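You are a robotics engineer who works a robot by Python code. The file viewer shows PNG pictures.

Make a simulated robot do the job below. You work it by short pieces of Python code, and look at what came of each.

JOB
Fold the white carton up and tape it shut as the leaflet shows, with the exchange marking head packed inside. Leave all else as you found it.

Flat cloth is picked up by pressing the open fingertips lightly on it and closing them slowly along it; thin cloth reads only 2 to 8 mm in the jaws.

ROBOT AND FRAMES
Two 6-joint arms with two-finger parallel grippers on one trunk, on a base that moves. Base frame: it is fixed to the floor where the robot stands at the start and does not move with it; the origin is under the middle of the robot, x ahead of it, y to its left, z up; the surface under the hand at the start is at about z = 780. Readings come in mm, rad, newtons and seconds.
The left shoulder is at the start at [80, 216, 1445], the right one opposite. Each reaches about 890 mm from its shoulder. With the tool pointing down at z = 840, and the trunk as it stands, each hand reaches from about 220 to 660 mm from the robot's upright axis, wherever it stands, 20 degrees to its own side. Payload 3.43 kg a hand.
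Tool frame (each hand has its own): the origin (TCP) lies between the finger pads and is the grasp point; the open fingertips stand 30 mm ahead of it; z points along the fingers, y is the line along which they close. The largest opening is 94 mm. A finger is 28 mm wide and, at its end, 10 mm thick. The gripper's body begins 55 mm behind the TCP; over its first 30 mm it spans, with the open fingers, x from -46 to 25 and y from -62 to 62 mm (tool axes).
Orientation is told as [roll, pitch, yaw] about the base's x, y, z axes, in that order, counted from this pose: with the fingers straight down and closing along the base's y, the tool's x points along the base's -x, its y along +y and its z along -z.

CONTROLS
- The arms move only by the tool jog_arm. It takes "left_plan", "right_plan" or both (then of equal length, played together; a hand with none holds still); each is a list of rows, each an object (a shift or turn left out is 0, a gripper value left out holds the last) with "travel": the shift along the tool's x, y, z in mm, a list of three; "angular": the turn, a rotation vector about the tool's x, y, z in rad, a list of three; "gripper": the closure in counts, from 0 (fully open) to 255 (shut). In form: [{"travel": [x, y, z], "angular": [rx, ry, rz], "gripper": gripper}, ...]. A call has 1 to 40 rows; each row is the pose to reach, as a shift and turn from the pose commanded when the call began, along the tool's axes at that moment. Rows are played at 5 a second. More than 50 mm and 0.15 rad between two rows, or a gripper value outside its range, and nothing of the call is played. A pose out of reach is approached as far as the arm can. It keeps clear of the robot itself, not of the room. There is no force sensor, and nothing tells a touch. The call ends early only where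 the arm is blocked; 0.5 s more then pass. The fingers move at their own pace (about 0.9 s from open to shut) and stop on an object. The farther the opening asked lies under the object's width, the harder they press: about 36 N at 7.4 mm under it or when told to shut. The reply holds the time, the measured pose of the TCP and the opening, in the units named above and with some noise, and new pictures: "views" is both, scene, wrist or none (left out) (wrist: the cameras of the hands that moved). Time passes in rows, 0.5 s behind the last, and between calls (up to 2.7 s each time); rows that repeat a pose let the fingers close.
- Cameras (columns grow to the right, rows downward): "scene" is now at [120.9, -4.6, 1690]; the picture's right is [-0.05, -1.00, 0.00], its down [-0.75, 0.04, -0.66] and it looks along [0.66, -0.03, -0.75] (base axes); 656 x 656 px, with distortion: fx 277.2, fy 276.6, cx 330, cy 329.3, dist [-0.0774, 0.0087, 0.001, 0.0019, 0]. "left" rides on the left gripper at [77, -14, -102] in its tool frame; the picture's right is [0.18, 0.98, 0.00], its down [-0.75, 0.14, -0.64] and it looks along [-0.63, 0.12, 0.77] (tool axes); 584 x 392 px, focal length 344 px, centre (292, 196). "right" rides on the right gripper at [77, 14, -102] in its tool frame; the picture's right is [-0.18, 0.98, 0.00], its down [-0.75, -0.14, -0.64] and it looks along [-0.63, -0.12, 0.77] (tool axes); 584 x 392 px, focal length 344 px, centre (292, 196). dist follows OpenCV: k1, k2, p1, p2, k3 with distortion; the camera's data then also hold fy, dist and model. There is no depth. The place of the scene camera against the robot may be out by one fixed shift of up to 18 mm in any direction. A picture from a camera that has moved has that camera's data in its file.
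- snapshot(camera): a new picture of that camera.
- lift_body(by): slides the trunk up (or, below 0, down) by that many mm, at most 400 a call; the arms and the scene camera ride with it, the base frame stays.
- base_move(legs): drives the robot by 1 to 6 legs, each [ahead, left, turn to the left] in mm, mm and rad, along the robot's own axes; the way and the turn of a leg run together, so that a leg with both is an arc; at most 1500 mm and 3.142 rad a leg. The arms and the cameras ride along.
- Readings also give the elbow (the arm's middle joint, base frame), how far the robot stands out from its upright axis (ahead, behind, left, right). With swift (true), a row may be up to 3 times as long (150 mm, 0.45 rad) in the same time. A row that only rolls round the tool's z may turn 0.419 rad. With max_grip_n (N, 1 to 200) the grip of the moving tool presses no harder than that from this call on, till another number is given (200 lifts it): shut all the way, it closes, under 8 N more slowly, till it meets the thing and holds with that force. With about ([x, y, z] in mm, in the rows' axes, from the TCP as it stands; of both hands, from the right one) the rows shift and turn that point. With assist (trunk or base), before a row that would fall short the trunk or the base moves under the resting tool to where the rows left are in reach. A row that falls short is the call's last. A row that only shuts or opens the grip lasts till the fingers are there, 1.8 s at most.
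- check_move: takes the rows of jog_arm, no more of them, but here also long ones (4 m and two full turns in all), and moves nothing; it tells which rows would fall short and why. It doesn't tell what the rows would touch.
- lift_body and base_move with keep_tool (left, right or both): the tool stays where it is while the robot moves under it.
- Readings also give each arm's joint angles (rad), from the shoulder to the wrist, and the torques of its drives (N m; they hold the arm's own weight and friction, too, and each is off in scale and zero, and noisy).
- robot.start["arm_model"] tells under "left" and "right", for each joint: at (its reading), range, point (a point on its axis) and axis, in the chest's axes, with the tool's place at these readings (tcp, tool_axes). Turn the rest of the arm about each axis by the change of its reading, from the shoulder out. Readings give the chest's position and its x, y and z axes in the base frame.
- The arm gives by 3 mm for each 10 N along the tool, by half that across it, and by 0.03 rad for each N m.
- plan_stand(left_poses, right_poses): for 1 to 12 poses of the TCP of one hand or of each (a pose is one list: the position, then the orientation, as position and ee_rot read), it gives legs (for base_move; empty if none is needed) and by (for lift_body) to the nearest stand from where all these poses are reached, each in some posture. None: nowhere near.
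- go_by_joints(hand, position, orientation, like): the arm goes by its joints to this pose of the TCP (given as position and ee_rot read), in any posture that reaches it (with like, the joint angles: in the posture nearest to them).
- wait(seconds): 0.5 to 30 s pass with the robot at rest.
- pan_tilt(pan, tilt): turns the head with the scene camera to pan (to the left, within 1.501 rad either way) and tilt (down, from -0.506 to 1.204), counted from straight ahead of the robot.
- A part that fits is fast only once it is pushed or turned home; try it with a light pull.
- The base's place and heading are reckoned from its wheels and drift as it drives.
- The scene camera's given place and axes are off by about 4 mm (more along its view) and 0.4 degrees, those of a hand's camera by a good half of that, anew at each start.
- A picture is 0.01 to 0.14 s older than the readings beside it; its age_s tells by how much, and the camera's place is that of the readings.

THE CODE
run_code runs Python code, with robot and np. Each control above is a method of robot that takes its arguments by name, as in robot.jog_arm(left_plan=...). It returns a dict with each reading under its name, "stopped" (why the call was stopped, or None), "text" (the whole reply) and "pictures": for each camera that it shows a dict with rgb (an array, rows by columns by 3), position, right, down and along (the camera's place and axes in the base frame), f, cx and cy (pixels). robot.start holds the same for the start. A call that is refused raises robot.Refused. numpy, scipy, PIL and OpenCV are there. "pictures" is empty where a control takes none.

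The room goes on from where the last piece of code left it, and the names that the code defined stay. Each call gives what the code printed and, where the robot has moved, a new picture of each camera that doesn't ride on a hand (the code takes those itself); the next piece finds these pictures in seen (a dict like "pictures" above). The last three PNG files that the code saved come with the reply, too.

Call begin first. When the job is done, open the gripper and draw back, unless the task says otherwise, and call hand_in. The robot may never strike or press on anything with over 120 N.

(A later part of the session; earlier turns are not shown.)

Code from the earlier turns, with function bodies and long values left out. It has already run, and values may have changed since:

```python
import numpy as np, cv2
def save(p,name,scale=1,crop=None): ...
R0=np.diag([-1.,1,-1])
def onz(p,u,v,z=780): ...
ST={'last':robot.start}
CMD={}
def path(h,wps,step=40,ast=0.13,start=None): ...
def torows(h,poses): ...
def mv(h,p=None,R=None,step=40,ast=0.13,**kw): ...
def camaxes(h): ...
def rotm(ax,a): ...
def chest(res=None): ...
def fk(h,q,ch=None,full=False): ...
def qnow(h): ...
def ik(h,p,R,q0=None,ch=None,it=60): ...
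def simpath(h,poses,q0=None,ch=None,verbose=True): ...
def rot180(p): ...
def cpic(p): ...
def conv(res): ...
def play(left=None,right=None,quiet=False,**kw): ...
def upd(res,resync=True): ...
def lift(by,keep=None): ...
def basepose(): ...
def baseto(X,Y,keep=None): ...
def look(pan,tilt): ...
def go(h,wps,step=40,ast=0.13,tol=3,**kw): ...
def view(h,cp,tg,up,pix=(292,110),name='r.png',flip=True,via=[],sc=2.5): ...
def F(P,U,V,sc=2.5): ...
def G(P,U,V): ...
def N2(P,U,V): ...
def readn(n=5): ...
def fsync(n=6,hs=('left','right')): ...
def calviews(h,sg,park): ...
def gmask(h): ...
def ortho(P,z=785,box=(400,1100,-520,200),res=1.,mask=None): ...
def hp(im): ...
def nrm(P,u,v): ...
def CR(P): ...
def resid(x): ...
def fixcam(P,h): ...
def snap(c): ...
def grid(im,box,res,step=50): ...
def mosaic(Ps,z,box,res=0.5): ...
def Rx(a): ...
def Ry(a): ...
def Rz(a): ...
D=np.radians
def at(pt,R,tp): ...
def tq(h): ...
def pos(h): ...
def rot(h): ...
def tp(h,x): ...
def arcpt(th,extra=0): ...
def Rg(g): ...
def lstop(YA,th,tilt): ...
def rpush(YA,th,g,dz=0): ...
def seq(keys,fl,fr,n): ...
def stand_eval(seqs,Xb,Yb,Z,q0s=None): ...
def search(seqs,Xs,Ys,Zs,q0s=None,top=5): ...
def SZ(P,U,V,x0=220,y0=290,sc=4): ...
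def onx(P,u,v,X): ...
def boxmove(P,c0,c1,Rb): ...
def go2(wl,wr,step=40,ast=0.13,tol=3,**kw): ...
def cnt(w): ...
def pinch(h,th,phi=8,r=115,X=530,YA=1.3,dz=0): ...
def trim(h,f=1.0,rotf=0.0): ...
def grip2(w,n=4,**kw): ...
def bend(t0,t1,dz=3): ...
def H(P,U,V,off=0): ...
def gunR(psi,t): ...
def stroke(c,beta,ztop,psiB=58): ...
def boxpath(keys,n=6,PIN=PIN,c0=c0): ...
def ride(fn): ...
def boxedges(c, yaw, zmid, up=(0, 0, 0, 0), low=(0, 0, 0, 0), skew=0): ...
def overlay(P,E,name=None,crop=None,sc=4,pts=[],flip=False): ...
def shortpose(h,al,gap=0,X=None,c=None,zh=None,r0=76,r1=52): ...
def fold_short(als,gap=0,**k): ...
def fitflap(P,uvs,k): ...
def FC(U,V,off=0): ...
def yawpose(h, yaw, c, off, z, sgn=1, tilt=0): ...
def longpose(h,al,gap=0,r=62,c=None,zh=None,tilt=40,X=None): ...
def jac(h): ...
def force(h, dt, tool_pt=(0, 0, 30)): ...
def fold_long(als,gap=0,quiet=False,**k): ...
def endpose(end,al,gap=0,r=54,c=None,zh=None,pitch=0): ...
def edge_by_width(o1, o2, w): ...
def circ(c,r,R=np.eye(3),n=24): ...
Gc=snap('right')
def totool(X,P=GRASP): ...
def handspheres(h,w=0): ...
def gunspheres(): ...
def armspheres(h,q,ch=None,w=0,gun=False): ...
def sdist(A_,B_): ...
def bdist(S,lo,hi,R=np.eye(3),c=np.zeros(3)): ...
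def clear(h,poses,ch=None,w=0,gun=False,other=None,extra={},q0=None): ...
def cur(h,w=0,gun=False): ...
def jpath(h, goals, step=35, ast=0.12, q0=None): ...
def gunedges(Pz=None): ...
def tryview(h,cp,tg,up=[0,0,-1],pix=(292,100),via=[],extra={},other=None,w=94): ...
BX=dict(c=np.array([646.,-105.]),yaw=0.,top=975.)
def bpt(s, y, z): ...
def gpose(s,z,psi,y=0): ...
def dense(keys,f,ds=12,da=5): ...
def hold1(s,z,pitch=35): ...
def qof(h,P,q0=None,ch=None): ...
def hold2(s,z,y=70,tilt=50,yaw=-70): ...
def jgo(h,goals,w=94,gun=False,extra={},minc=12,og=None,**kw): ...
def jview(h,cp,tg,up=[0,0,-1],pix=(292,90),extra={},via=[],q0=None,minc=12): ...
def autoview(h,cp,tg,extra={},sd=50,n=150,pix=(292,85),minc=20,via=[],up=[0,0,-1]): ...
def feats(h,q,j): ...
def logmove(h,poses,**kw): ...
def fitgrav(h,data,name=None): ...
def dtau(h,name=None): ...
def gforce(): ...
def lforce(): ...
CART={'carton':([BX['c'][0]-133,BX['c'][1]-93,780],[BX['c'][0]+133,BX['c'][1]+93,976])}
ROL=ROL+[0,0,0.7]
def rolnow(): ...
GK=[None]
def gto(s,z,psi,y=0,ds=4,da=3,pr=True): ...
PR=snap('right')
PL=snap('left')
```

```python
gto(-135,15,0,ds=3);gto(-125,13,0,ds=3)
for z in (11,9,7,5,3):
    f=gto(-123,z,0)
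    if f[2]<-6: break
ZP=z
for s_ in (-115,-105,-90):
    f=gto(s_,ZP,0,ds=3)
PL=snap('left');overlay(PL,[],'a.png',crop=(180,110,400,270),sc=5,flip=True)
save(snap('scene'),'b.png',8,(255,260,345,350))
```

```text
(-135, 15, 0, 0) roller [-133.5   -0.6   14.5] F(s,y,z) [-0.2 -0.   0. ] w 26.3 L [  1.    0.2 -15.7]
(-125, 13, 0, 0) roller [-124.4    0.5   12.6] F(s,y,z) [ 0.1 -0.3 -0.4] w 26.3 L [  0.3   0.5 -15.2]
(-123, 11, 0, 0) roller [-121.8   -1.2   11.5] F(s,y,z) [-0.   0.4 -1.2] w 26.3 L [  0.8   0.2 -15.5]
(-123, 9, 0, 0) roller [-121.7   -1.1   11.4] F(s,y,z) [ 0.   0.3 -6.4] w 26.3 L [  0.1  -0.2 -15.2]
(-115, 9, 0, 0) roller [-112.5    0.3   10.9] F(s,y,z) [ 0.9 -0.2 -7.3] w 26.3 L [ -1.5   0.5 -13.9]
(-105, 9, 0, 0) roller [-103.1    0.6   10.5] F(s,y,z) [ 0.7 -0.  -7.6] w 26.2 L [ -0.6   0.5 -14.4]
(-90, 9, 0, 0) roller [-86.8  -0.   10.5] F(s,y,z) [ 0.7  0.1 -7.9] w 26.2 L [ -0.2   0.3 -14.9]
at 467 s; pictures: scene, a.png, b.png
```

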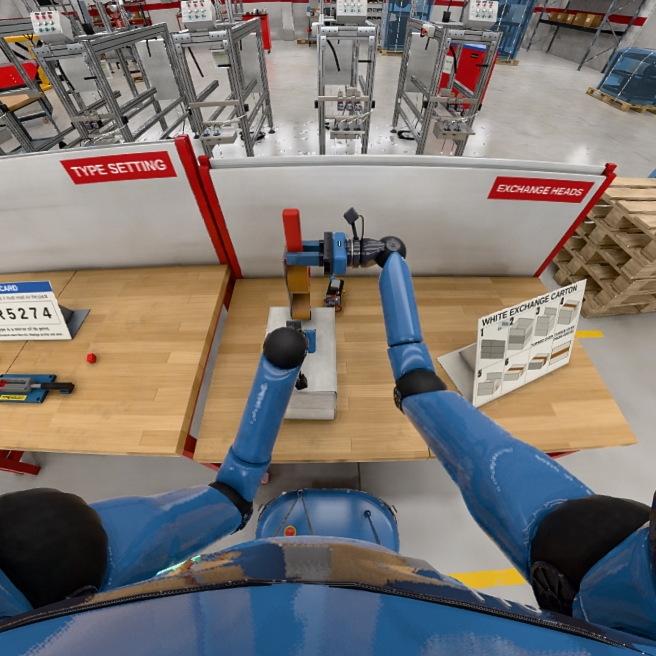

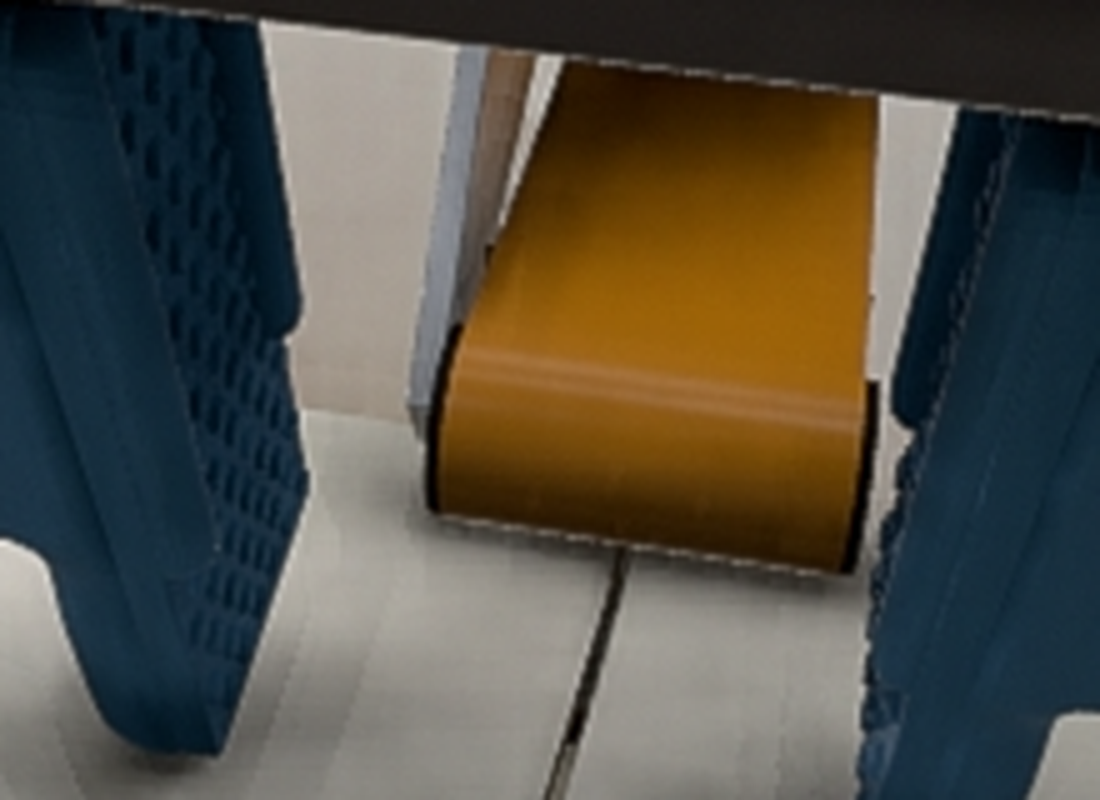

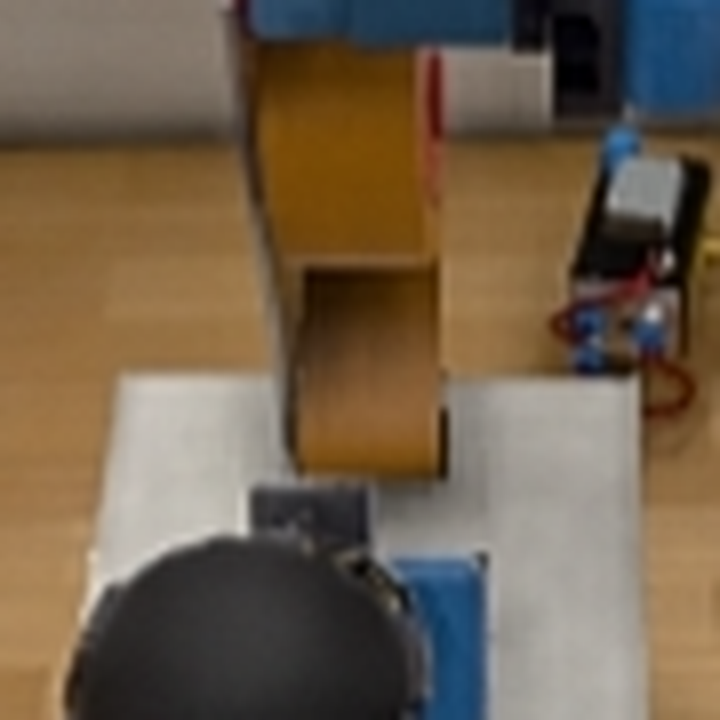

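```python
gto(-75,8.5,0,1,ds=3);gto(-55,8.5,0,1.5,ds=3)
for z in (-5,-1,3,8):
    mv('left',*hold1(-10,z,38),quiet=True);print(z,lforce(),tp('left',[14,0,30]),gforce())
go('left',[hold1(30,25,40)],step=10,quiet=True);print(gforce(),rolnow())
PL=snap('left');overlay(PL,[],'a.png',crop=(100,40,484,290),sc=3,flip=True)
```

```text
(-75, 8.5, 0, 1) roller [-73.2   0.7  11.8] F(s,y,z) [ 0.8 -0.5 -7.7] w 26.2 L [ -2.6   0.4 -13. ]
(-55, 8.5, 0, 1.5) roller [-52.9   1.4  10.3] F(s,y,z) [ 0.9  0.2 -8.5] w 26.2 L [ -1.4   0.4 -13.9]
-5 [-1.255 -0.201 -9.171] [ 654.735 -103.595  973.115] [-0.466  0.557 -9.45 ]
-1 [-0.705 -0.297 -2.374] [ 654.637 -103.542  973.369] [-0.65   0.313 -9.382]
3 [-1.01   0.741  0.889] [ 655.905 -103.609  976.254] [-0.607 -0.25  -9.599]
8 [ 0.014  0.343 -0.118] [ 655.431 -105.242  982.254] [-0.747 -0.043 -9.715]
[-0.668  0.049 -9.768] [-53.152   2.823  10.905]
at 474 s; pictures: scene, a.png
```

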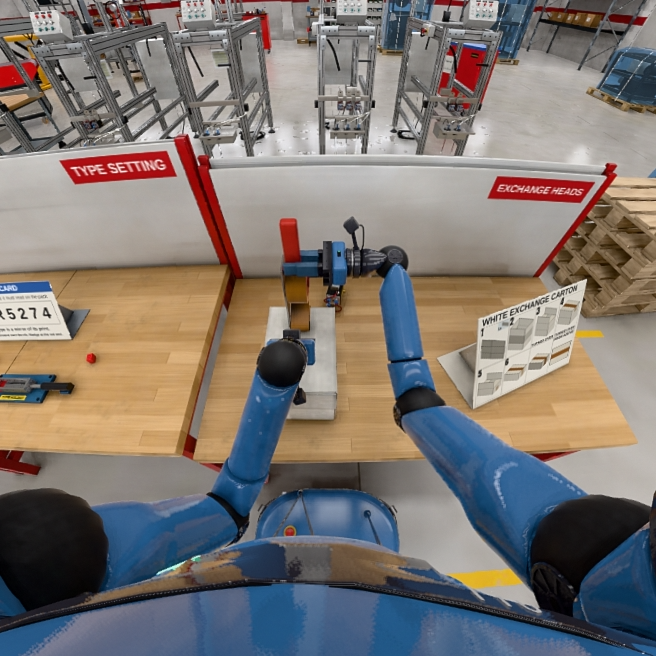

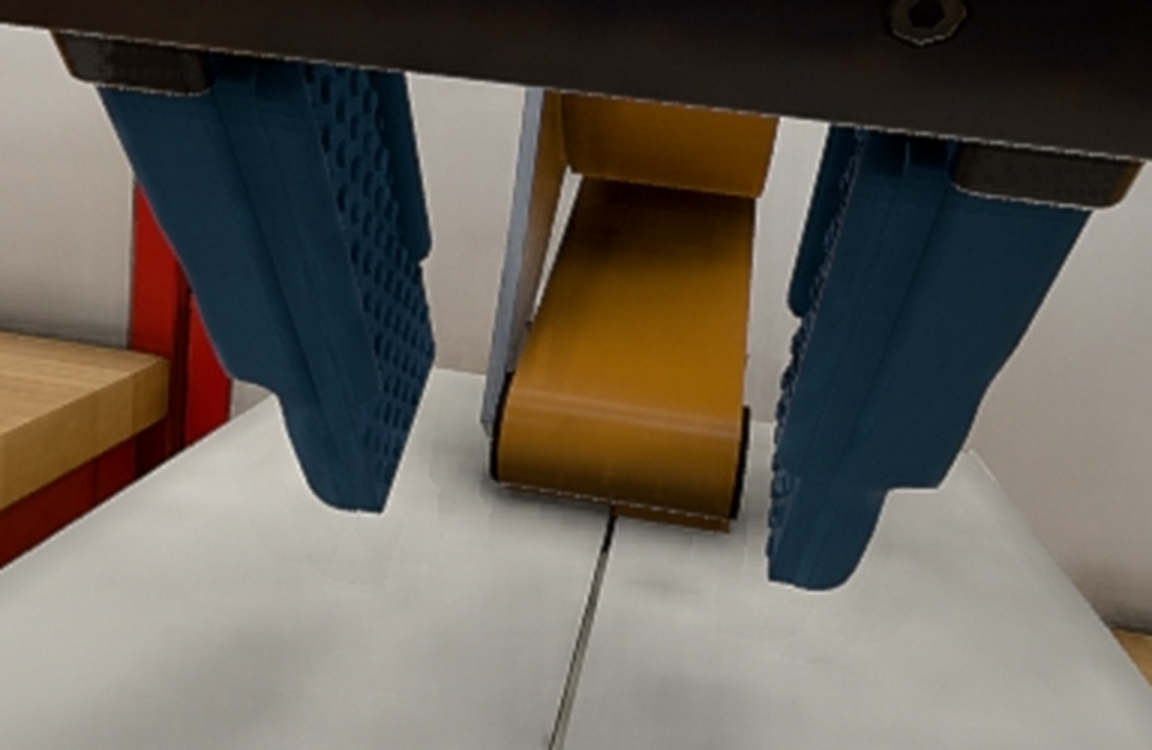

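```python
pp=path('left',[hold1(45,50,42),at(bpt(40,110,55),Rz(D(-30))@Ry(-D(48))@R0,[14,0,30]),hold2(-40,60,115)],20)
r=clear('left',pp,w=50,other=cur('right',26,True),extra=CART)
if r[0]<2:
    play(left=pp);PL=snap('left');overlay(PL,[],'a.png',crop=(0,0,584,290),sc=2.5,flip=True)
```

```text
left n=14 worst=0.0 margin=0.03 jump=0.16 min|q5|=1.68 {'carton': (38, 0)}
 left p=[ 680.326   23.148 1062.   ] rpy=[-0.002 -0.871 -1.22 ] w=50.0 err=[ 0.493  0.904 -2.008] aerr=[ 0.001  0.002 -0.003] q=[0.307, 0.367, 0.0, 1.922, 0.981, -1.974, -0.958]
at 477 s; pictures: scene, a.png
```

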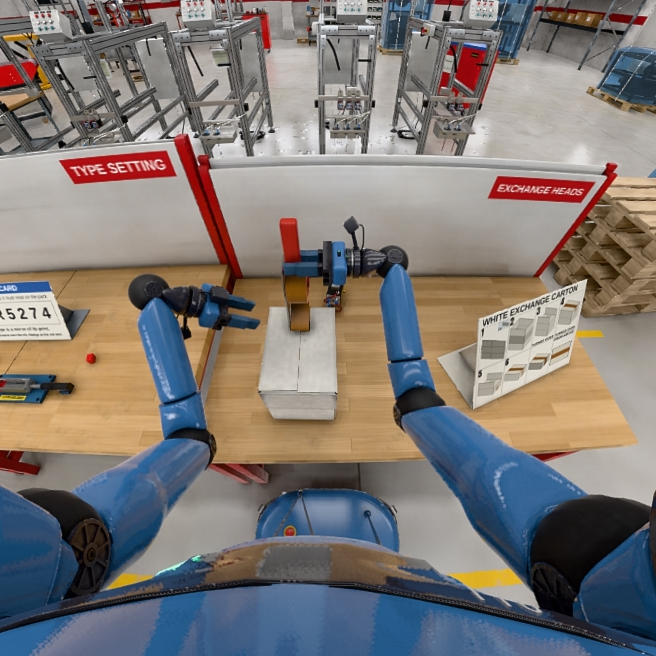

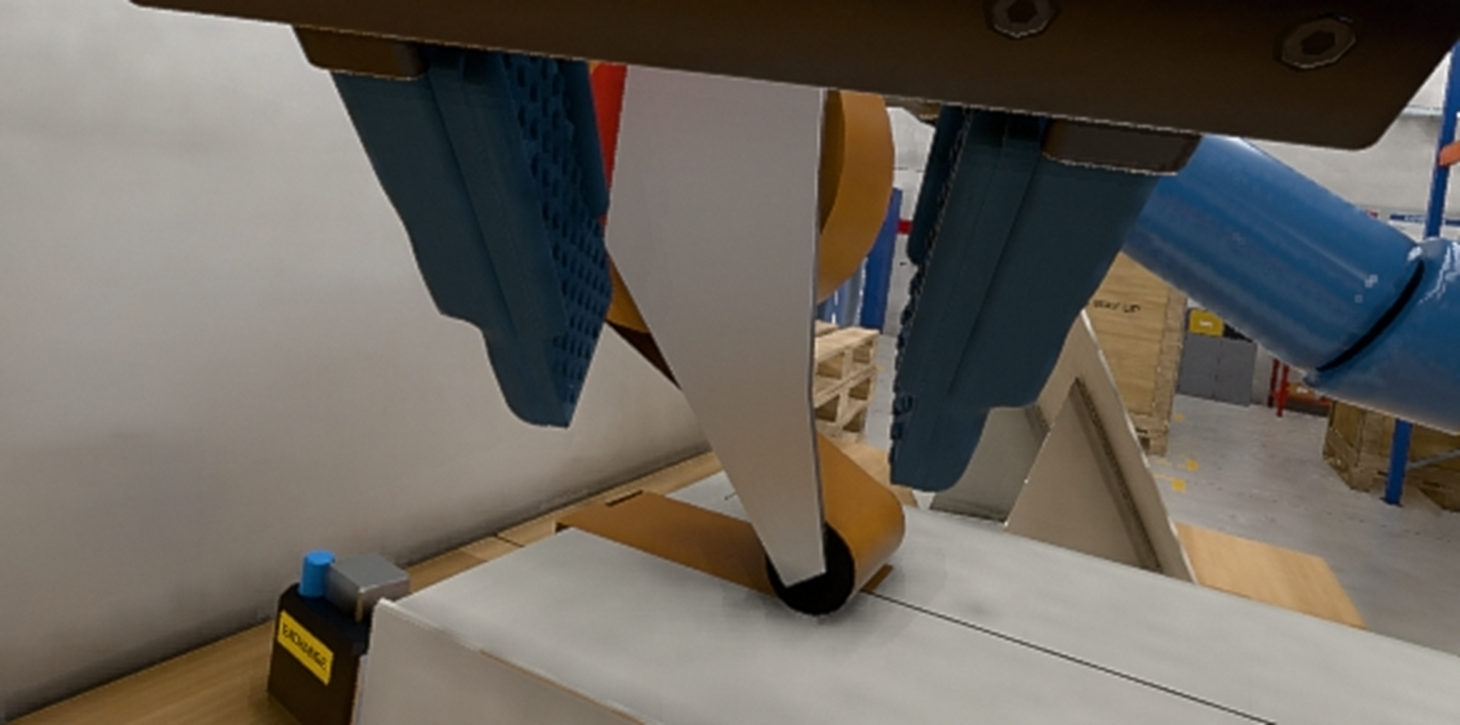

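```python
for s_ in (-35,-15,5): gto(s_,9,0,1.5,ds=4)
for z in (11,13,16): gto(5,z,0,1.5)
mv('left',*hold2(0,50,115),quiet=True)
PL=snap('left');overlay(PL,[],'a.png',crop=(0,0,584,290),sc=2.5,flip=True)
```

```text
(-35, 9, 0, 1.5) roller [-31.9   3.9  11.6] F(s,y,z) [  0.8   0.2 -10.5] w 26.2 L [-2.6 -0.3  4.3]
(-15, 9, 0, 1.5) roller [-13.6   3.   10.8] F(s,y,z) [ 0.5 -0.7 -9.2] w 26.2 L [-2.8  0.1  4.8]
(5, 9, 0, 1.5) roller [ 7.4  0.8 11.5] F(s,y,z) [ 0.9 -0.1 -7.9] w 26.2 L [-2.8  0.2  4.8]
(5, 11, 0, 1.5) roller [ 7.3  0.9 11.5] F(s,y,z) [ 0.4 -1.3 -5. ] w 26.2 L [-2.8  0.2  4.8]
(5, 13, 0, 1.5) roller [ 7.1  0.7 13.7] F(s,y,z) [-0.1  0.5 -0.3] w 26.2 L [-2.6  0.4  4.6]
(5, 16, 0, 1.5) roller [ 8.   1.4 17. ] F(s,y,z) [-0.1  0.  -0.2] w 26.2 L [-2.7  0.   4.7]
at 485 s; pictures: scene, a.png
```

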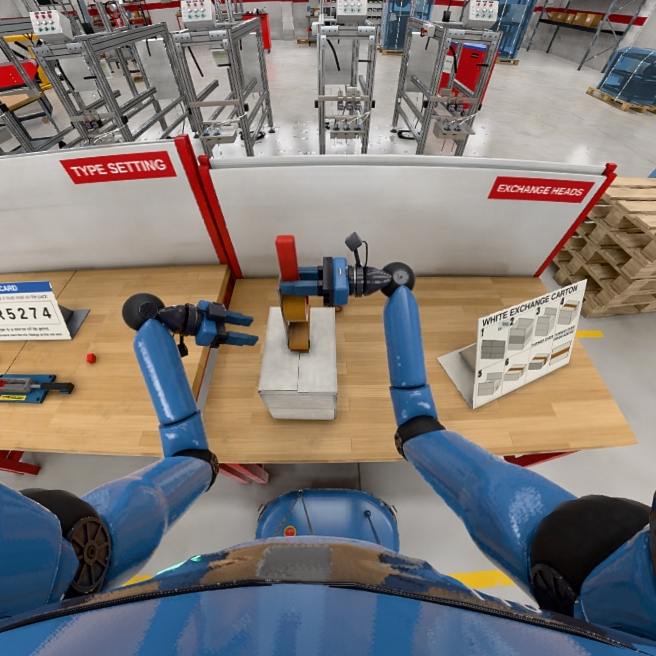

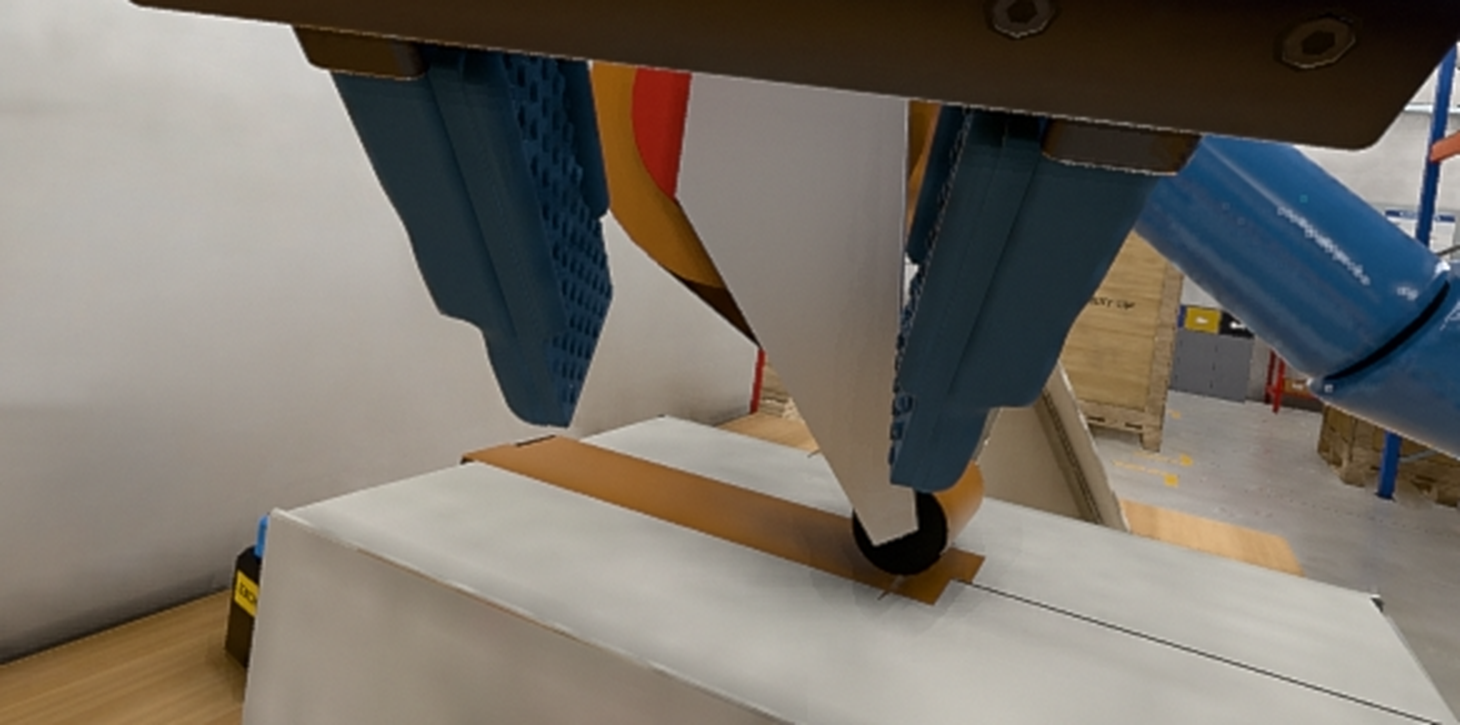

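```python
old=dict(CMD);baseto(15,-185,'both')
for h in CMD: print(h,CMD[h][0]-old[h][0])
print(rolnow(),gforce())
PL=snap('left');overlay(PL,[[bpt(-133,0,0),bpt(133,0,0)],[bpt(-133,93,0),bpt(133,93,0),bpt(133,-93,0),bpt(-133,-93,0)]]+gunedges(),'a.png',crop=(0,0,584,290),sc=2.5,flip=True)
overlay(snap('scene'),boxedges(BX['c'],BX['yaw'],921,(92,92,90,90)),'b.png',(250,260,350,400),6)
```

```text
chest [  14.151 -180.533 1340.   ] heading -0.014999999999999958
left [ 0.967  2.625 -0.108]
right [-3.511  0.38   1.15 ]
[ 8.772  0.507 17.129] [-0.022  0.01  -0.29 ]
at 488 s; pictures: scene, a.png, b.png
```

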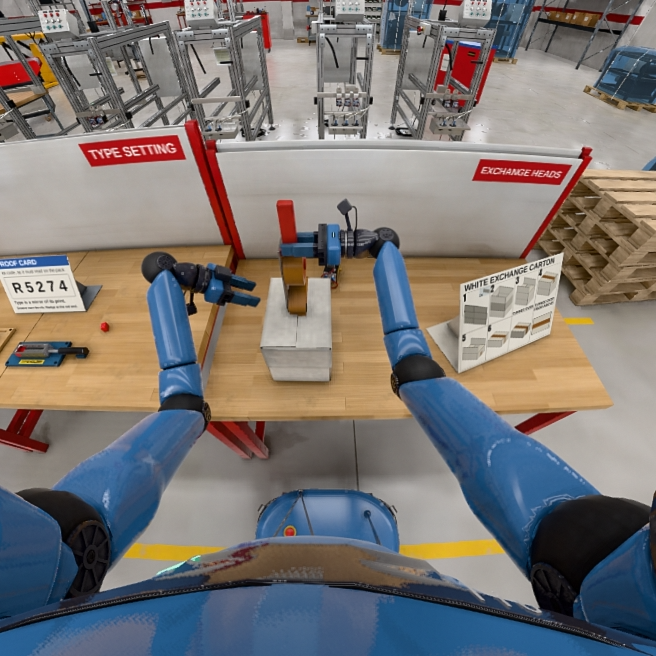

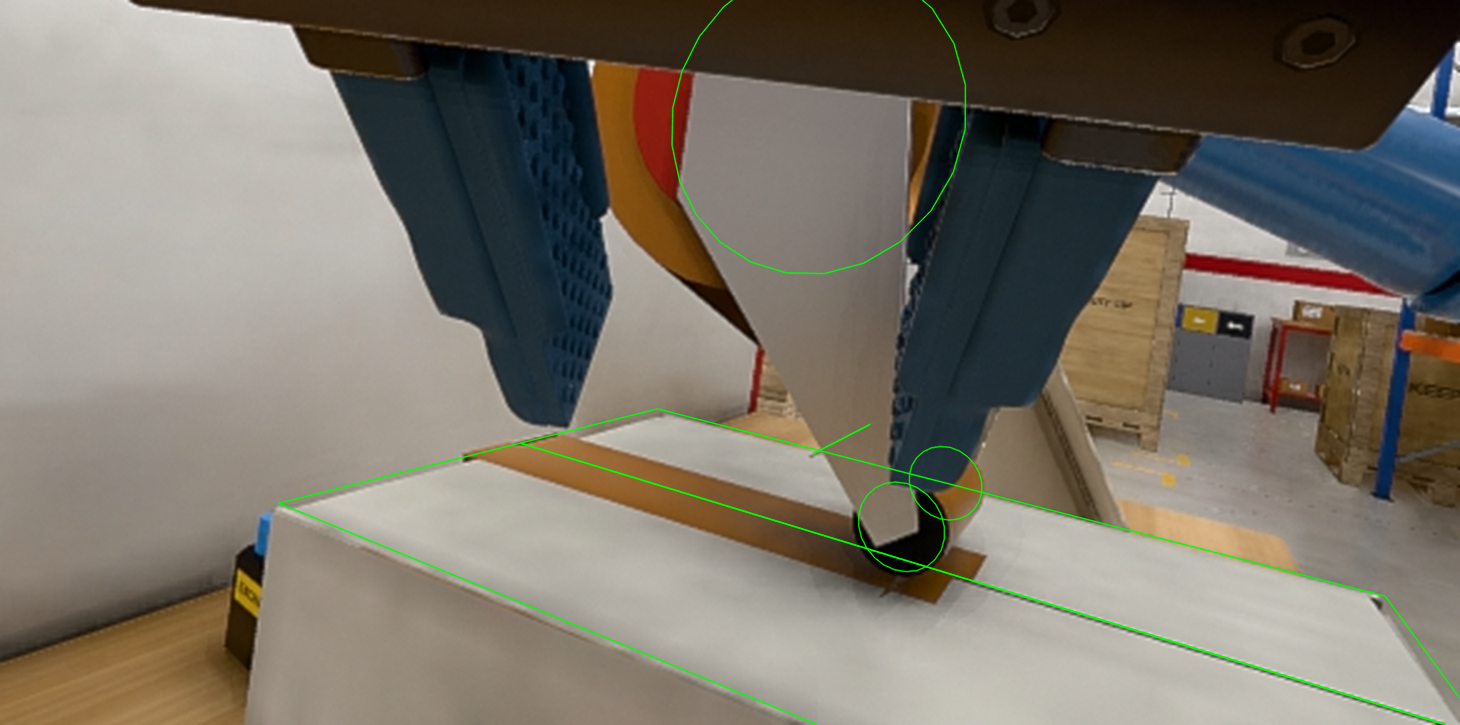

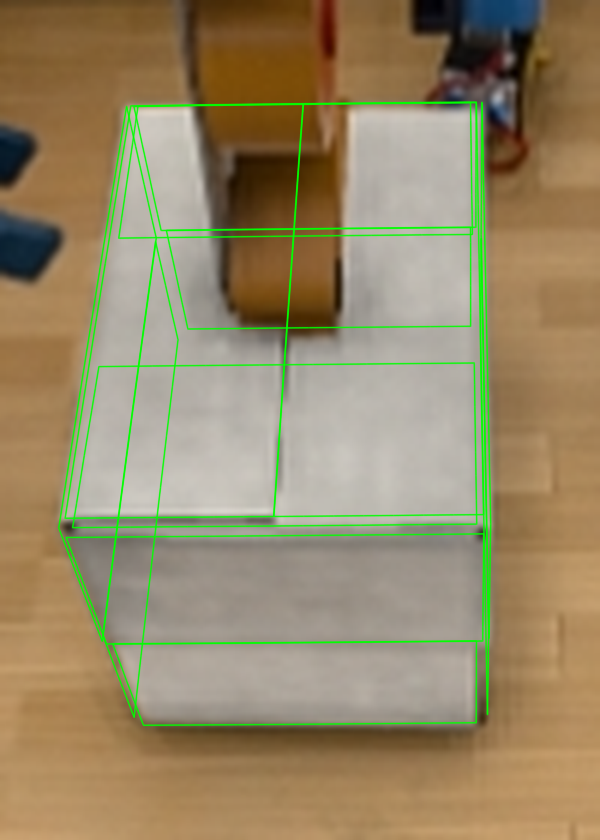

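```python
GK[0]=(8.5,17,0,0.5)
for z in (13,11,9.5,8.5,7.5,6.5):
    f=gto(7,z,0,0.5)
    if f[2]<-6.5: break
ZP=z
for s_ in (30,55,80,100,120):
    f=gto(s_,ZP,0,0.5,ds=4)
    if f[2]>-6: ZP-=0.7
    if f[2]<-10: ZP+=0.7
pp=path('left',[hold2(85,40,85),hold2(85,8,72)],15);r=clear('left',pp,w=50,other=cur('right',26,True));play(left=pp,quiet=True);tL0=tq('left')
for z in (3,0,-2,-4,-6,-8,-10):
    mv('left',*hold2(85,z,72),quiet=True);f=lforce();print(z,f,tp('left',[14,0,30]))
    if f[2]<-11: break
PL=snap('left');overlay(PL,[],'a.png',crop=(0,0,584,290),sc=2.5,flip=True)
```

```text
(7, 13, 0, 0.5) roller [ 5.5 -0.3 10.9] F(s,y,z) [-0.2 -0.  -1.1] w 26.2 L [-3.5  2.4  7.4]
(7, 11, 0, 0.5) roller [ 5.8 -0.1 10.8] F(s,y,z) [ 0.2  1.1 -4.4] w 26.2 L [-3.5  2.2  7.7]
(7, 9.5, 0, 0.5) roller [ 6.1  0.1 10.8] F(s,y,z) [ 0.1  0.1 -6.5] w 26.2 L [-3.4  2.4  7.5]
(7, 8.5, 0, 0.5) roller [ 7.1  0.  11.5] F(s,y,z) [ 0.7  0.7 -9.5] w 26.2 L [-3.5  2.2  7.4]
(30, 8.5, 0, 0.5) roller [29.3 -0.  11. ] F(s,y,z) [ 0.9  0.1 -9.5] w 26.2 L [-3.8  2.8  8. ]
(55, 8.5, 0, 0.5) roller [53.8  1.7 11.4] F(s,y,z) [  0.7   0.7 -10.3] w 26.2 L [-3.8  2.6  7.7]
(80, 9.2, 0, 0.5) roller [79.2  0.9 11.2] F(s,y,z) [ 0.8 -0.2 -7.7] w 26.2 L [-3.5  2.6  7.6]
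(100, 9.2, 0, 0.5) roller [97.6  2.  11.7] F(s,y,z) [ 0.8  0.2 -9.7] w 26.2 L [-3.6  2.5  8.1]
(120, 9.2, 0, 0.5) roller [118.4   1.2  11.5] F(s,y,z) [ 0.6 -0.1 -7.1] w 26.2 L [-3.7  2.3  7.6]
left n=10 worst=0.0 margin=0.09 jump=0.05 min|q5|=1.85 {'other': (22, 9)}
3 [ 0.409 -0.392 -0.523] [557.978 -36.067 976.869]
0 [ 1.079 -1.635 -1.475] [558.238 -36.247 973.469]
-2 [ 1.168 -2.071 -4.514] [558.84  -36.031 972.983]
-4 [ 1.278 -2.459 -9.538] [558.843 -35.999 972.897]
-6 [  1.02   -2.513 -13.739] [558.514 -35.909 972.753]
at 503 s; pictures: scene, a.png
```

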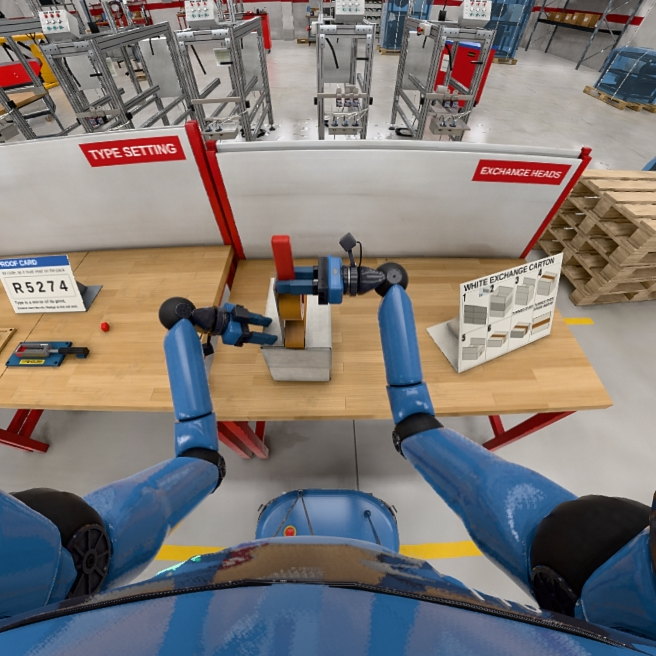

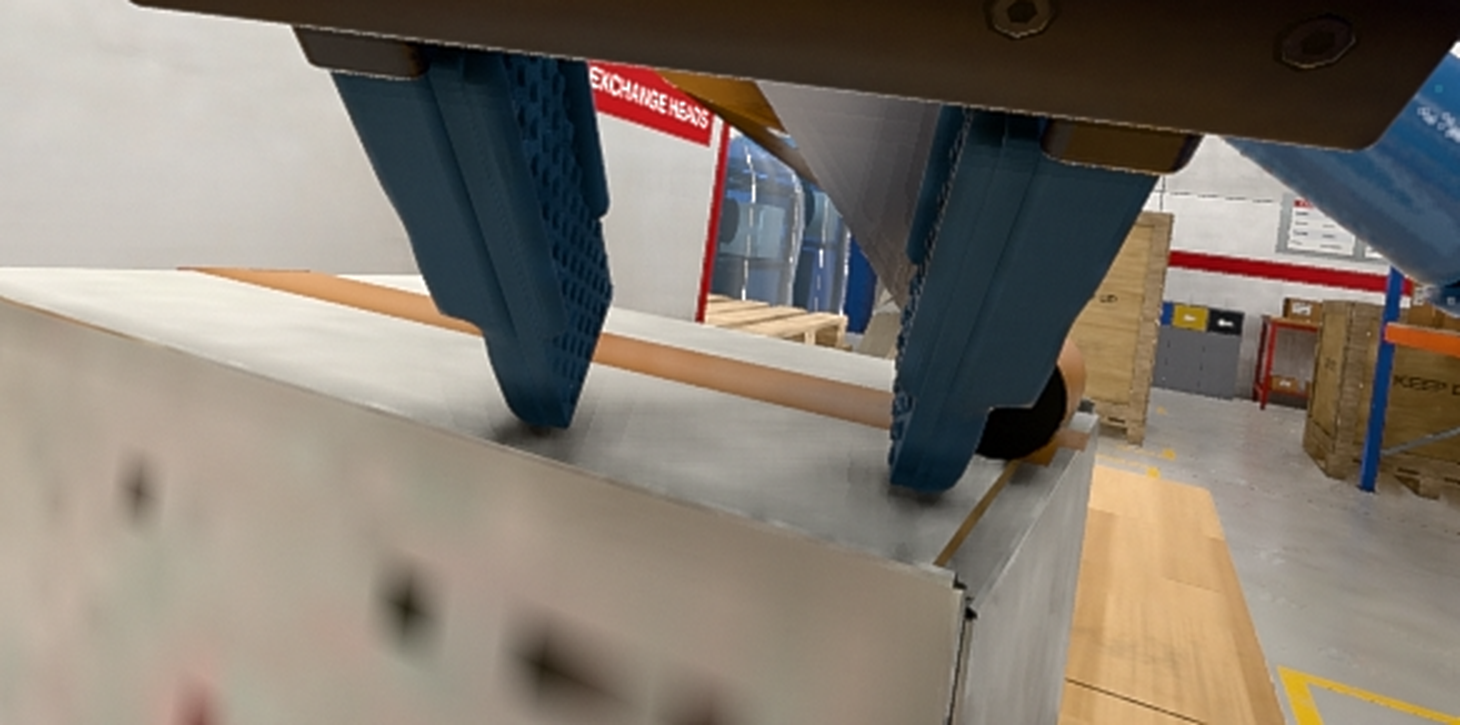

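```python
pb=dense([GK[0],(122,13,0,.5),(122,13,62,.5),(134,10,62,.5),(142,2,62,.5),(144,-8,62,.5),(141,-75,62,.5),(141,-75,38,.5)],gpose)
r=clear('right',pb,w=26,gun=True,other=cur('left',50))
gto(122,12,0,0.5);gto(122,13,20,0.5,da=4);gto(122,13,42,0.5,da=4);gto(122,13,62,0.5,da=4)
gto(128,12,62,0.5);gto(135,9,62,0.5);gto(141,2,62,0.5);gto(143,-8,62,0.5)
for s_ in np.arange(141,126,-1.5):
    f=gto(s_,-9,62,0.5)
    if f[0]<-4.5: break
SP=s_
PL=snap('left');overlay(PL,[],'a.png',crop=(0,0,400,290),sc=3,flip=True)
```

```text
right n=35 worst=0.0 margin=0.34 jump=0.09 min|q5|=1.30 {'other': (18, 0)}
(122, 12, 0, 0.5) roller [120.8  -0.2  10.6] F(s,y,z) [-0.  -0.8  0.1] w 26.2 L [  0.8  -1.5 -12.9]
(122, 13, 20, 0.5) roller [121.3  -0.1  13. ] F(s,y,z) [-0.  -0.1  0.3] w 26.2 L [  0.7  -1.5 -13. ]
(122, 13, 42, 0.5) roller [121.7  -0.8  13.1] F(s,y,z) [ 1.  -2.1  1.6] w 26.2 L [  0.6  -1.7 -12.8]
(122, 13, 62, 0.5) roller [121.8   0.1  11.2] F(s,y,z) [ 2.4 -4.   0.7] w 26.2 L [  0.5  -2.  -13.1]
(128, 12, 62, 0.5) roller [126.9   0.2  12. ] F(s,y,z) [ 1.9 -2.9  0.1] w 26.2 L [  0.4  -1.8 -12.8]
(135, 9, 62, 0.5) roller [135.4  -0.2   9.4] F(s,y,z) [-0.2 -2.7 -2.1] w 26.2 L [  0.4  -1.6 -12.2]
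(141, 2, 62, 0.5) roller [142.1  -0.1   1. ] F(s,y,z) [-1.1 -2.5 -1.3] w 26.2 L [  0.7  -2.1 -12.7]
(143, -8, 62, 0.5) roller [143.2  -0.9 -11.7] F(s,y,z) [ 0.6 -3.9  1.7] w 26.2 L [  1.1  -1.8 -12.6]
(np.float64(141.0), -9, 62, 0.5) roller [144.3  -0.1 -11.1] F(s,y,z) [-1.4 -3.9  1.3] w 26.2 L [  1.   -2.4 -13. ]
(np.float64(139.5), -9, 62, 0.5) roller [142.2  -0.3 -13.4] F(s,y,z) [-2.6 -3.9  1.6] w 26.2 L [  0.4  -1.3 -11.8]
(np.float64(138.0), -9, 62, 0.5) roller [142.   -0.5 -13.2] F(s,y,z) [-2.4 -3.6  1.3] w 25.8 L [  0.2  -1.7 -12.3]
(np.float64(136.5), -9, 62, 0.5) roller [140.9  -1.1 -13.7] F(s,y,z) [-1.8 -4.   2. ] w 25.8 L [  0.5  -1.6 -12.6]
(np.float64(135.0), -9, 62, 0.5) roller [139.    0.1 -14. ] F(s,y,z) [-2.3 -4.   1.4] w 26.3 L [  0.4  -1.2 -11.7]
(np.float64(133.5), -9, 62, 0.5) roller [137.3  -0.3 -13.8] F(s,y,z) [-3.1 -3.3  1.3] w 26.3 L [  0.5  -1.4 -11.7]
(np.float64(132.0), -9, 62, 0.5) roller [135.7  -0.3 -13.9] F(s,y,z) [-3.  -4.1  1.3] w 26.3 L [  0.2  -0.8 -11.5]
(np.float64(130.5), -9, 62, 0.5) roller [133.9   0.  -14.2] F(s,y,z) [-2.4 -4.6  1.7] w 26.3 L [  0.   -1.2 -11.6]
(np.float64(129.0), -9, 62, 0.5) roller [132.8  -0.3 -13.9] F(s,y,z) [-3.5 -3.5  1.1] w 26.3 L [  0.5  -2.  -12.5]
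(np.float64(127.5), -9, 62, 0.5) roller [130.6  -0.3 -14.6] F(s,y,z) [-2.2 -5.   1.7] w 26.3 L [  0.2  -0.8 -11.3]
at 524 s; pictures: scene, a.png
```

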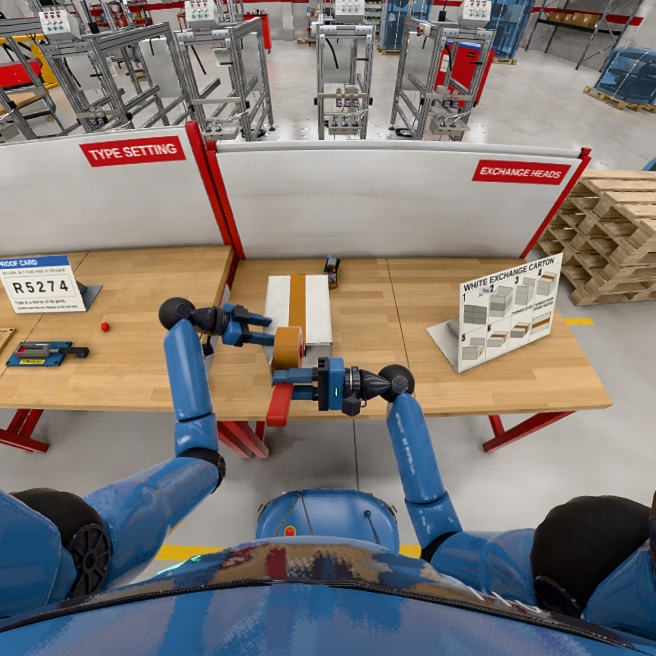

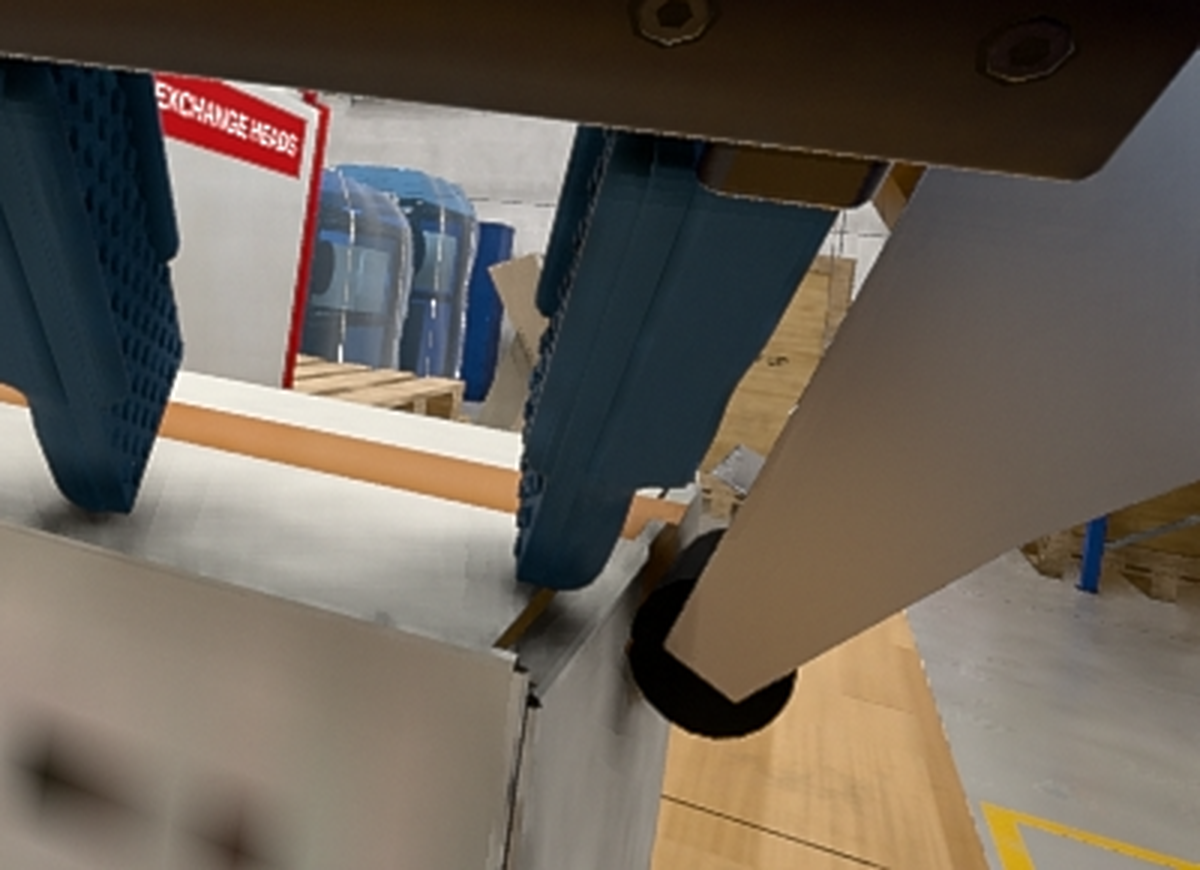

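```python
overlay(PL,[[bpt(-133,0,0),bpt(133,0,0)],[bpt(130,93,0),bpt(130,93,-100),bpt(130,-93,-100),bpt(130,-93,0)]]+gunedges(),'a.png',crop=(0,0,400,290),sc=3,flip=True)
PR=snap('right');save(np.hstack([rot180(P)[100:,100:484] for P in (Gc,PR)]),'b.png',2)
overlay(snap('scene'),boxedges(BX['c'],BX['yaw'],921,(92,92,90,90)),'c.png',(230,260,370,440),5)
print(dtau('right','gun'),qnow('right'))
```

```text
[ 1.044  0.467  1.491 -0.909  0.933 -0.554] [-0.279 -0.147  2.168  1.452 -1.332  0.979]
at 524 s; pictures: a.png, b.png, c.png
```

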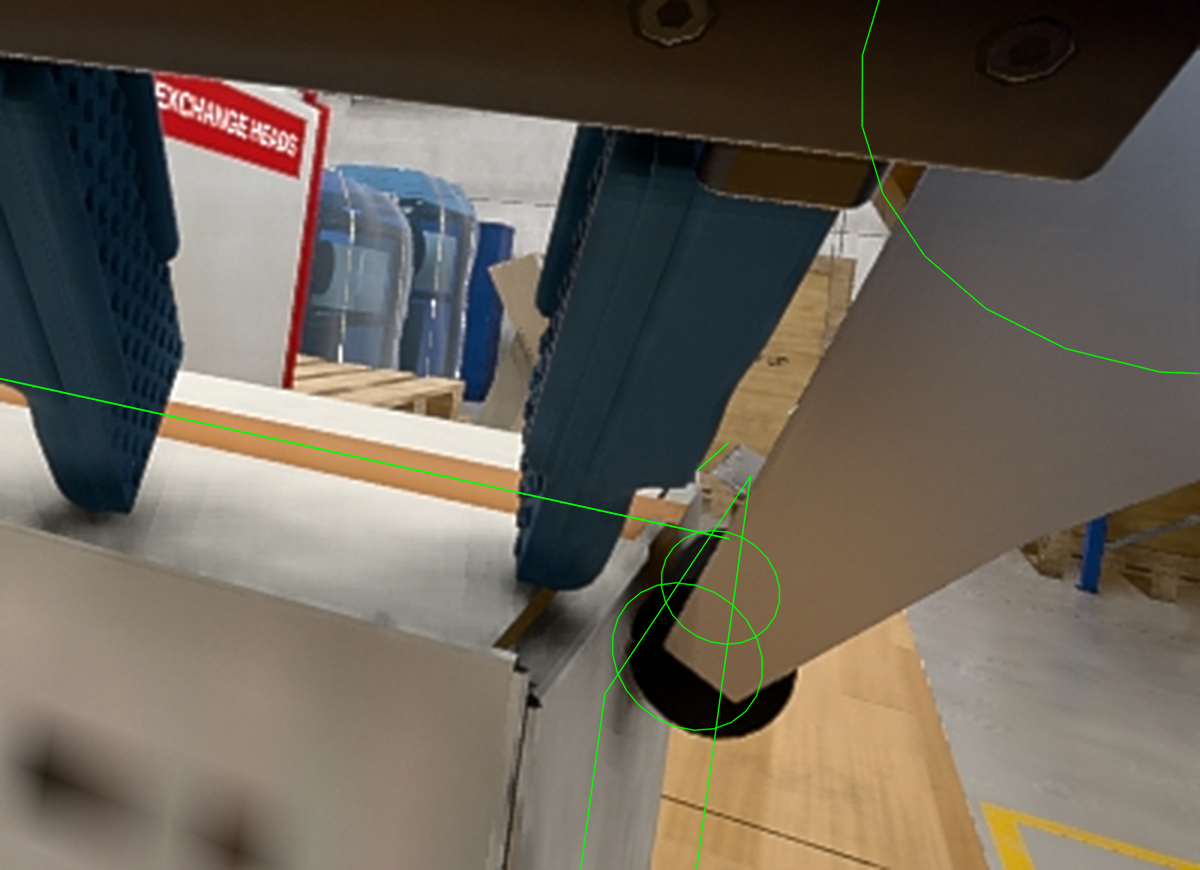

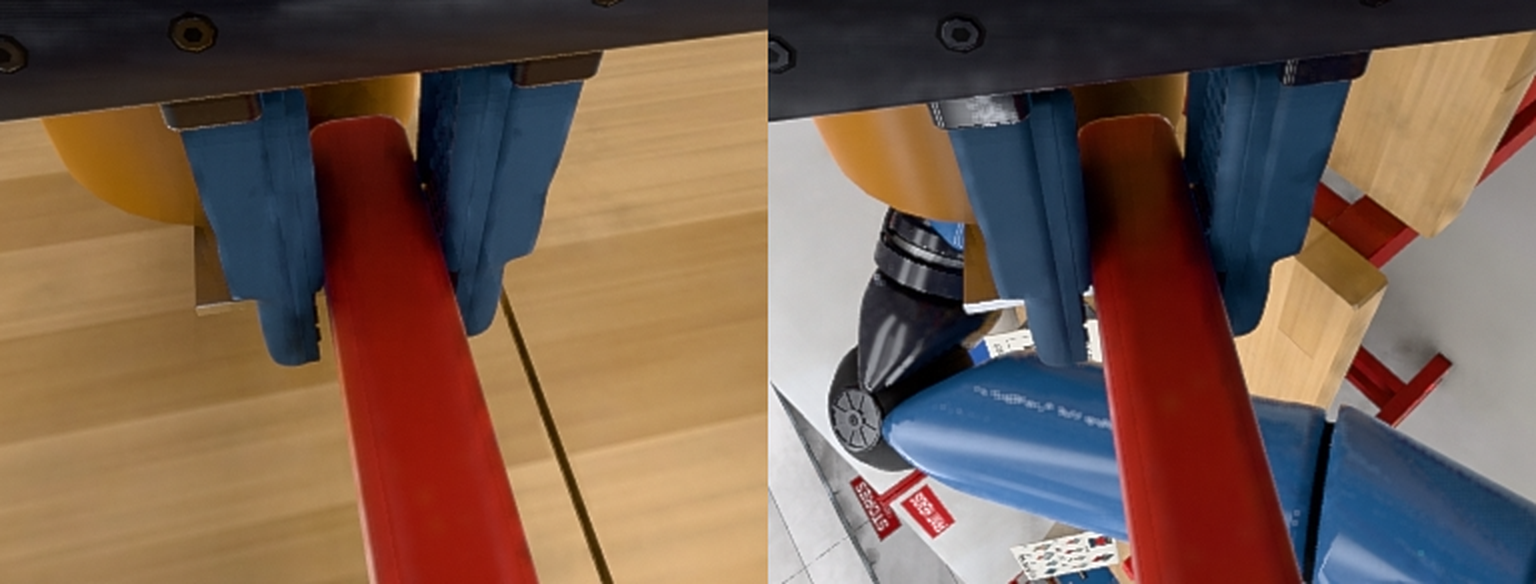

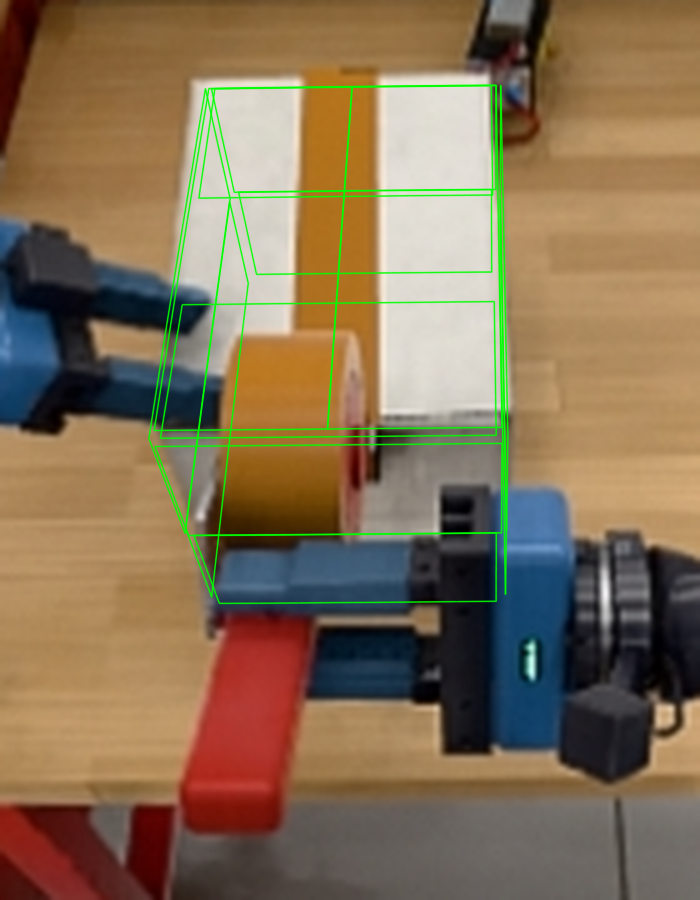

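```python
gto(133,-9,62,0.5);gto(137,-9,62,0.5)
for z in (-8,-9.5,-11):
    mv('left',*hold2(85,z,72),quiet=True);f=lforce();print(z,f)
    if f[2]<-19: break
Sx=snap('scene');PL=snap('left')
def S5(U,V): return SZ(Sx,U,V,230,260,5)
print([onz(*S5(*uv),974) for uv in ((192,80),(492,73),(509,411))],[onz(*S5(*uv),974) for uv in ((205,88),(500,85),(503,435))])
c=np.array([650.5,-104.]);yw=0.04
overlay(Sx,boxedges(c,yw,921,(92,92,90,90)),'c.png',(230,260,370,440),5)
E=boxedges(c,yw,920,(92,92,90,90));overlay(PL,E+gunedges(),'a.png',crop=(0,0,584,290),sc=2.5,flip=True)
```

```text
(133, -9, 62, 0.5) roller [131.3   0.3 -10. ] F(s,y,z) [ 2.  -3.4  2.1] w 26.3 L [  0.8  -1.4 -12.8]
(137, -9, 62, 0.5) roller [136.5  -1.3 -10.5] F(s,y,z) [ 1.7 -3.   1.5] w 26.3 L [  0.9  -1.8 -12.9]
-8 [  0.322  -1.261 -16.924]
-9.5 [  1.1    -1.659 -19.243]
[array([780.867,  -4.003, 974.   ]), array([ 784.574, -193.656,  974.   ]), array([ 528.893, -200.628,  974.   ])] [array([773.409, -13.168, 974.   ]), array([ 773.572, -198.594,  974.   ]), array([ 514.115, -197.315,  974.   ])]
at 526 s; pictures: scene, c.png, a.png
```

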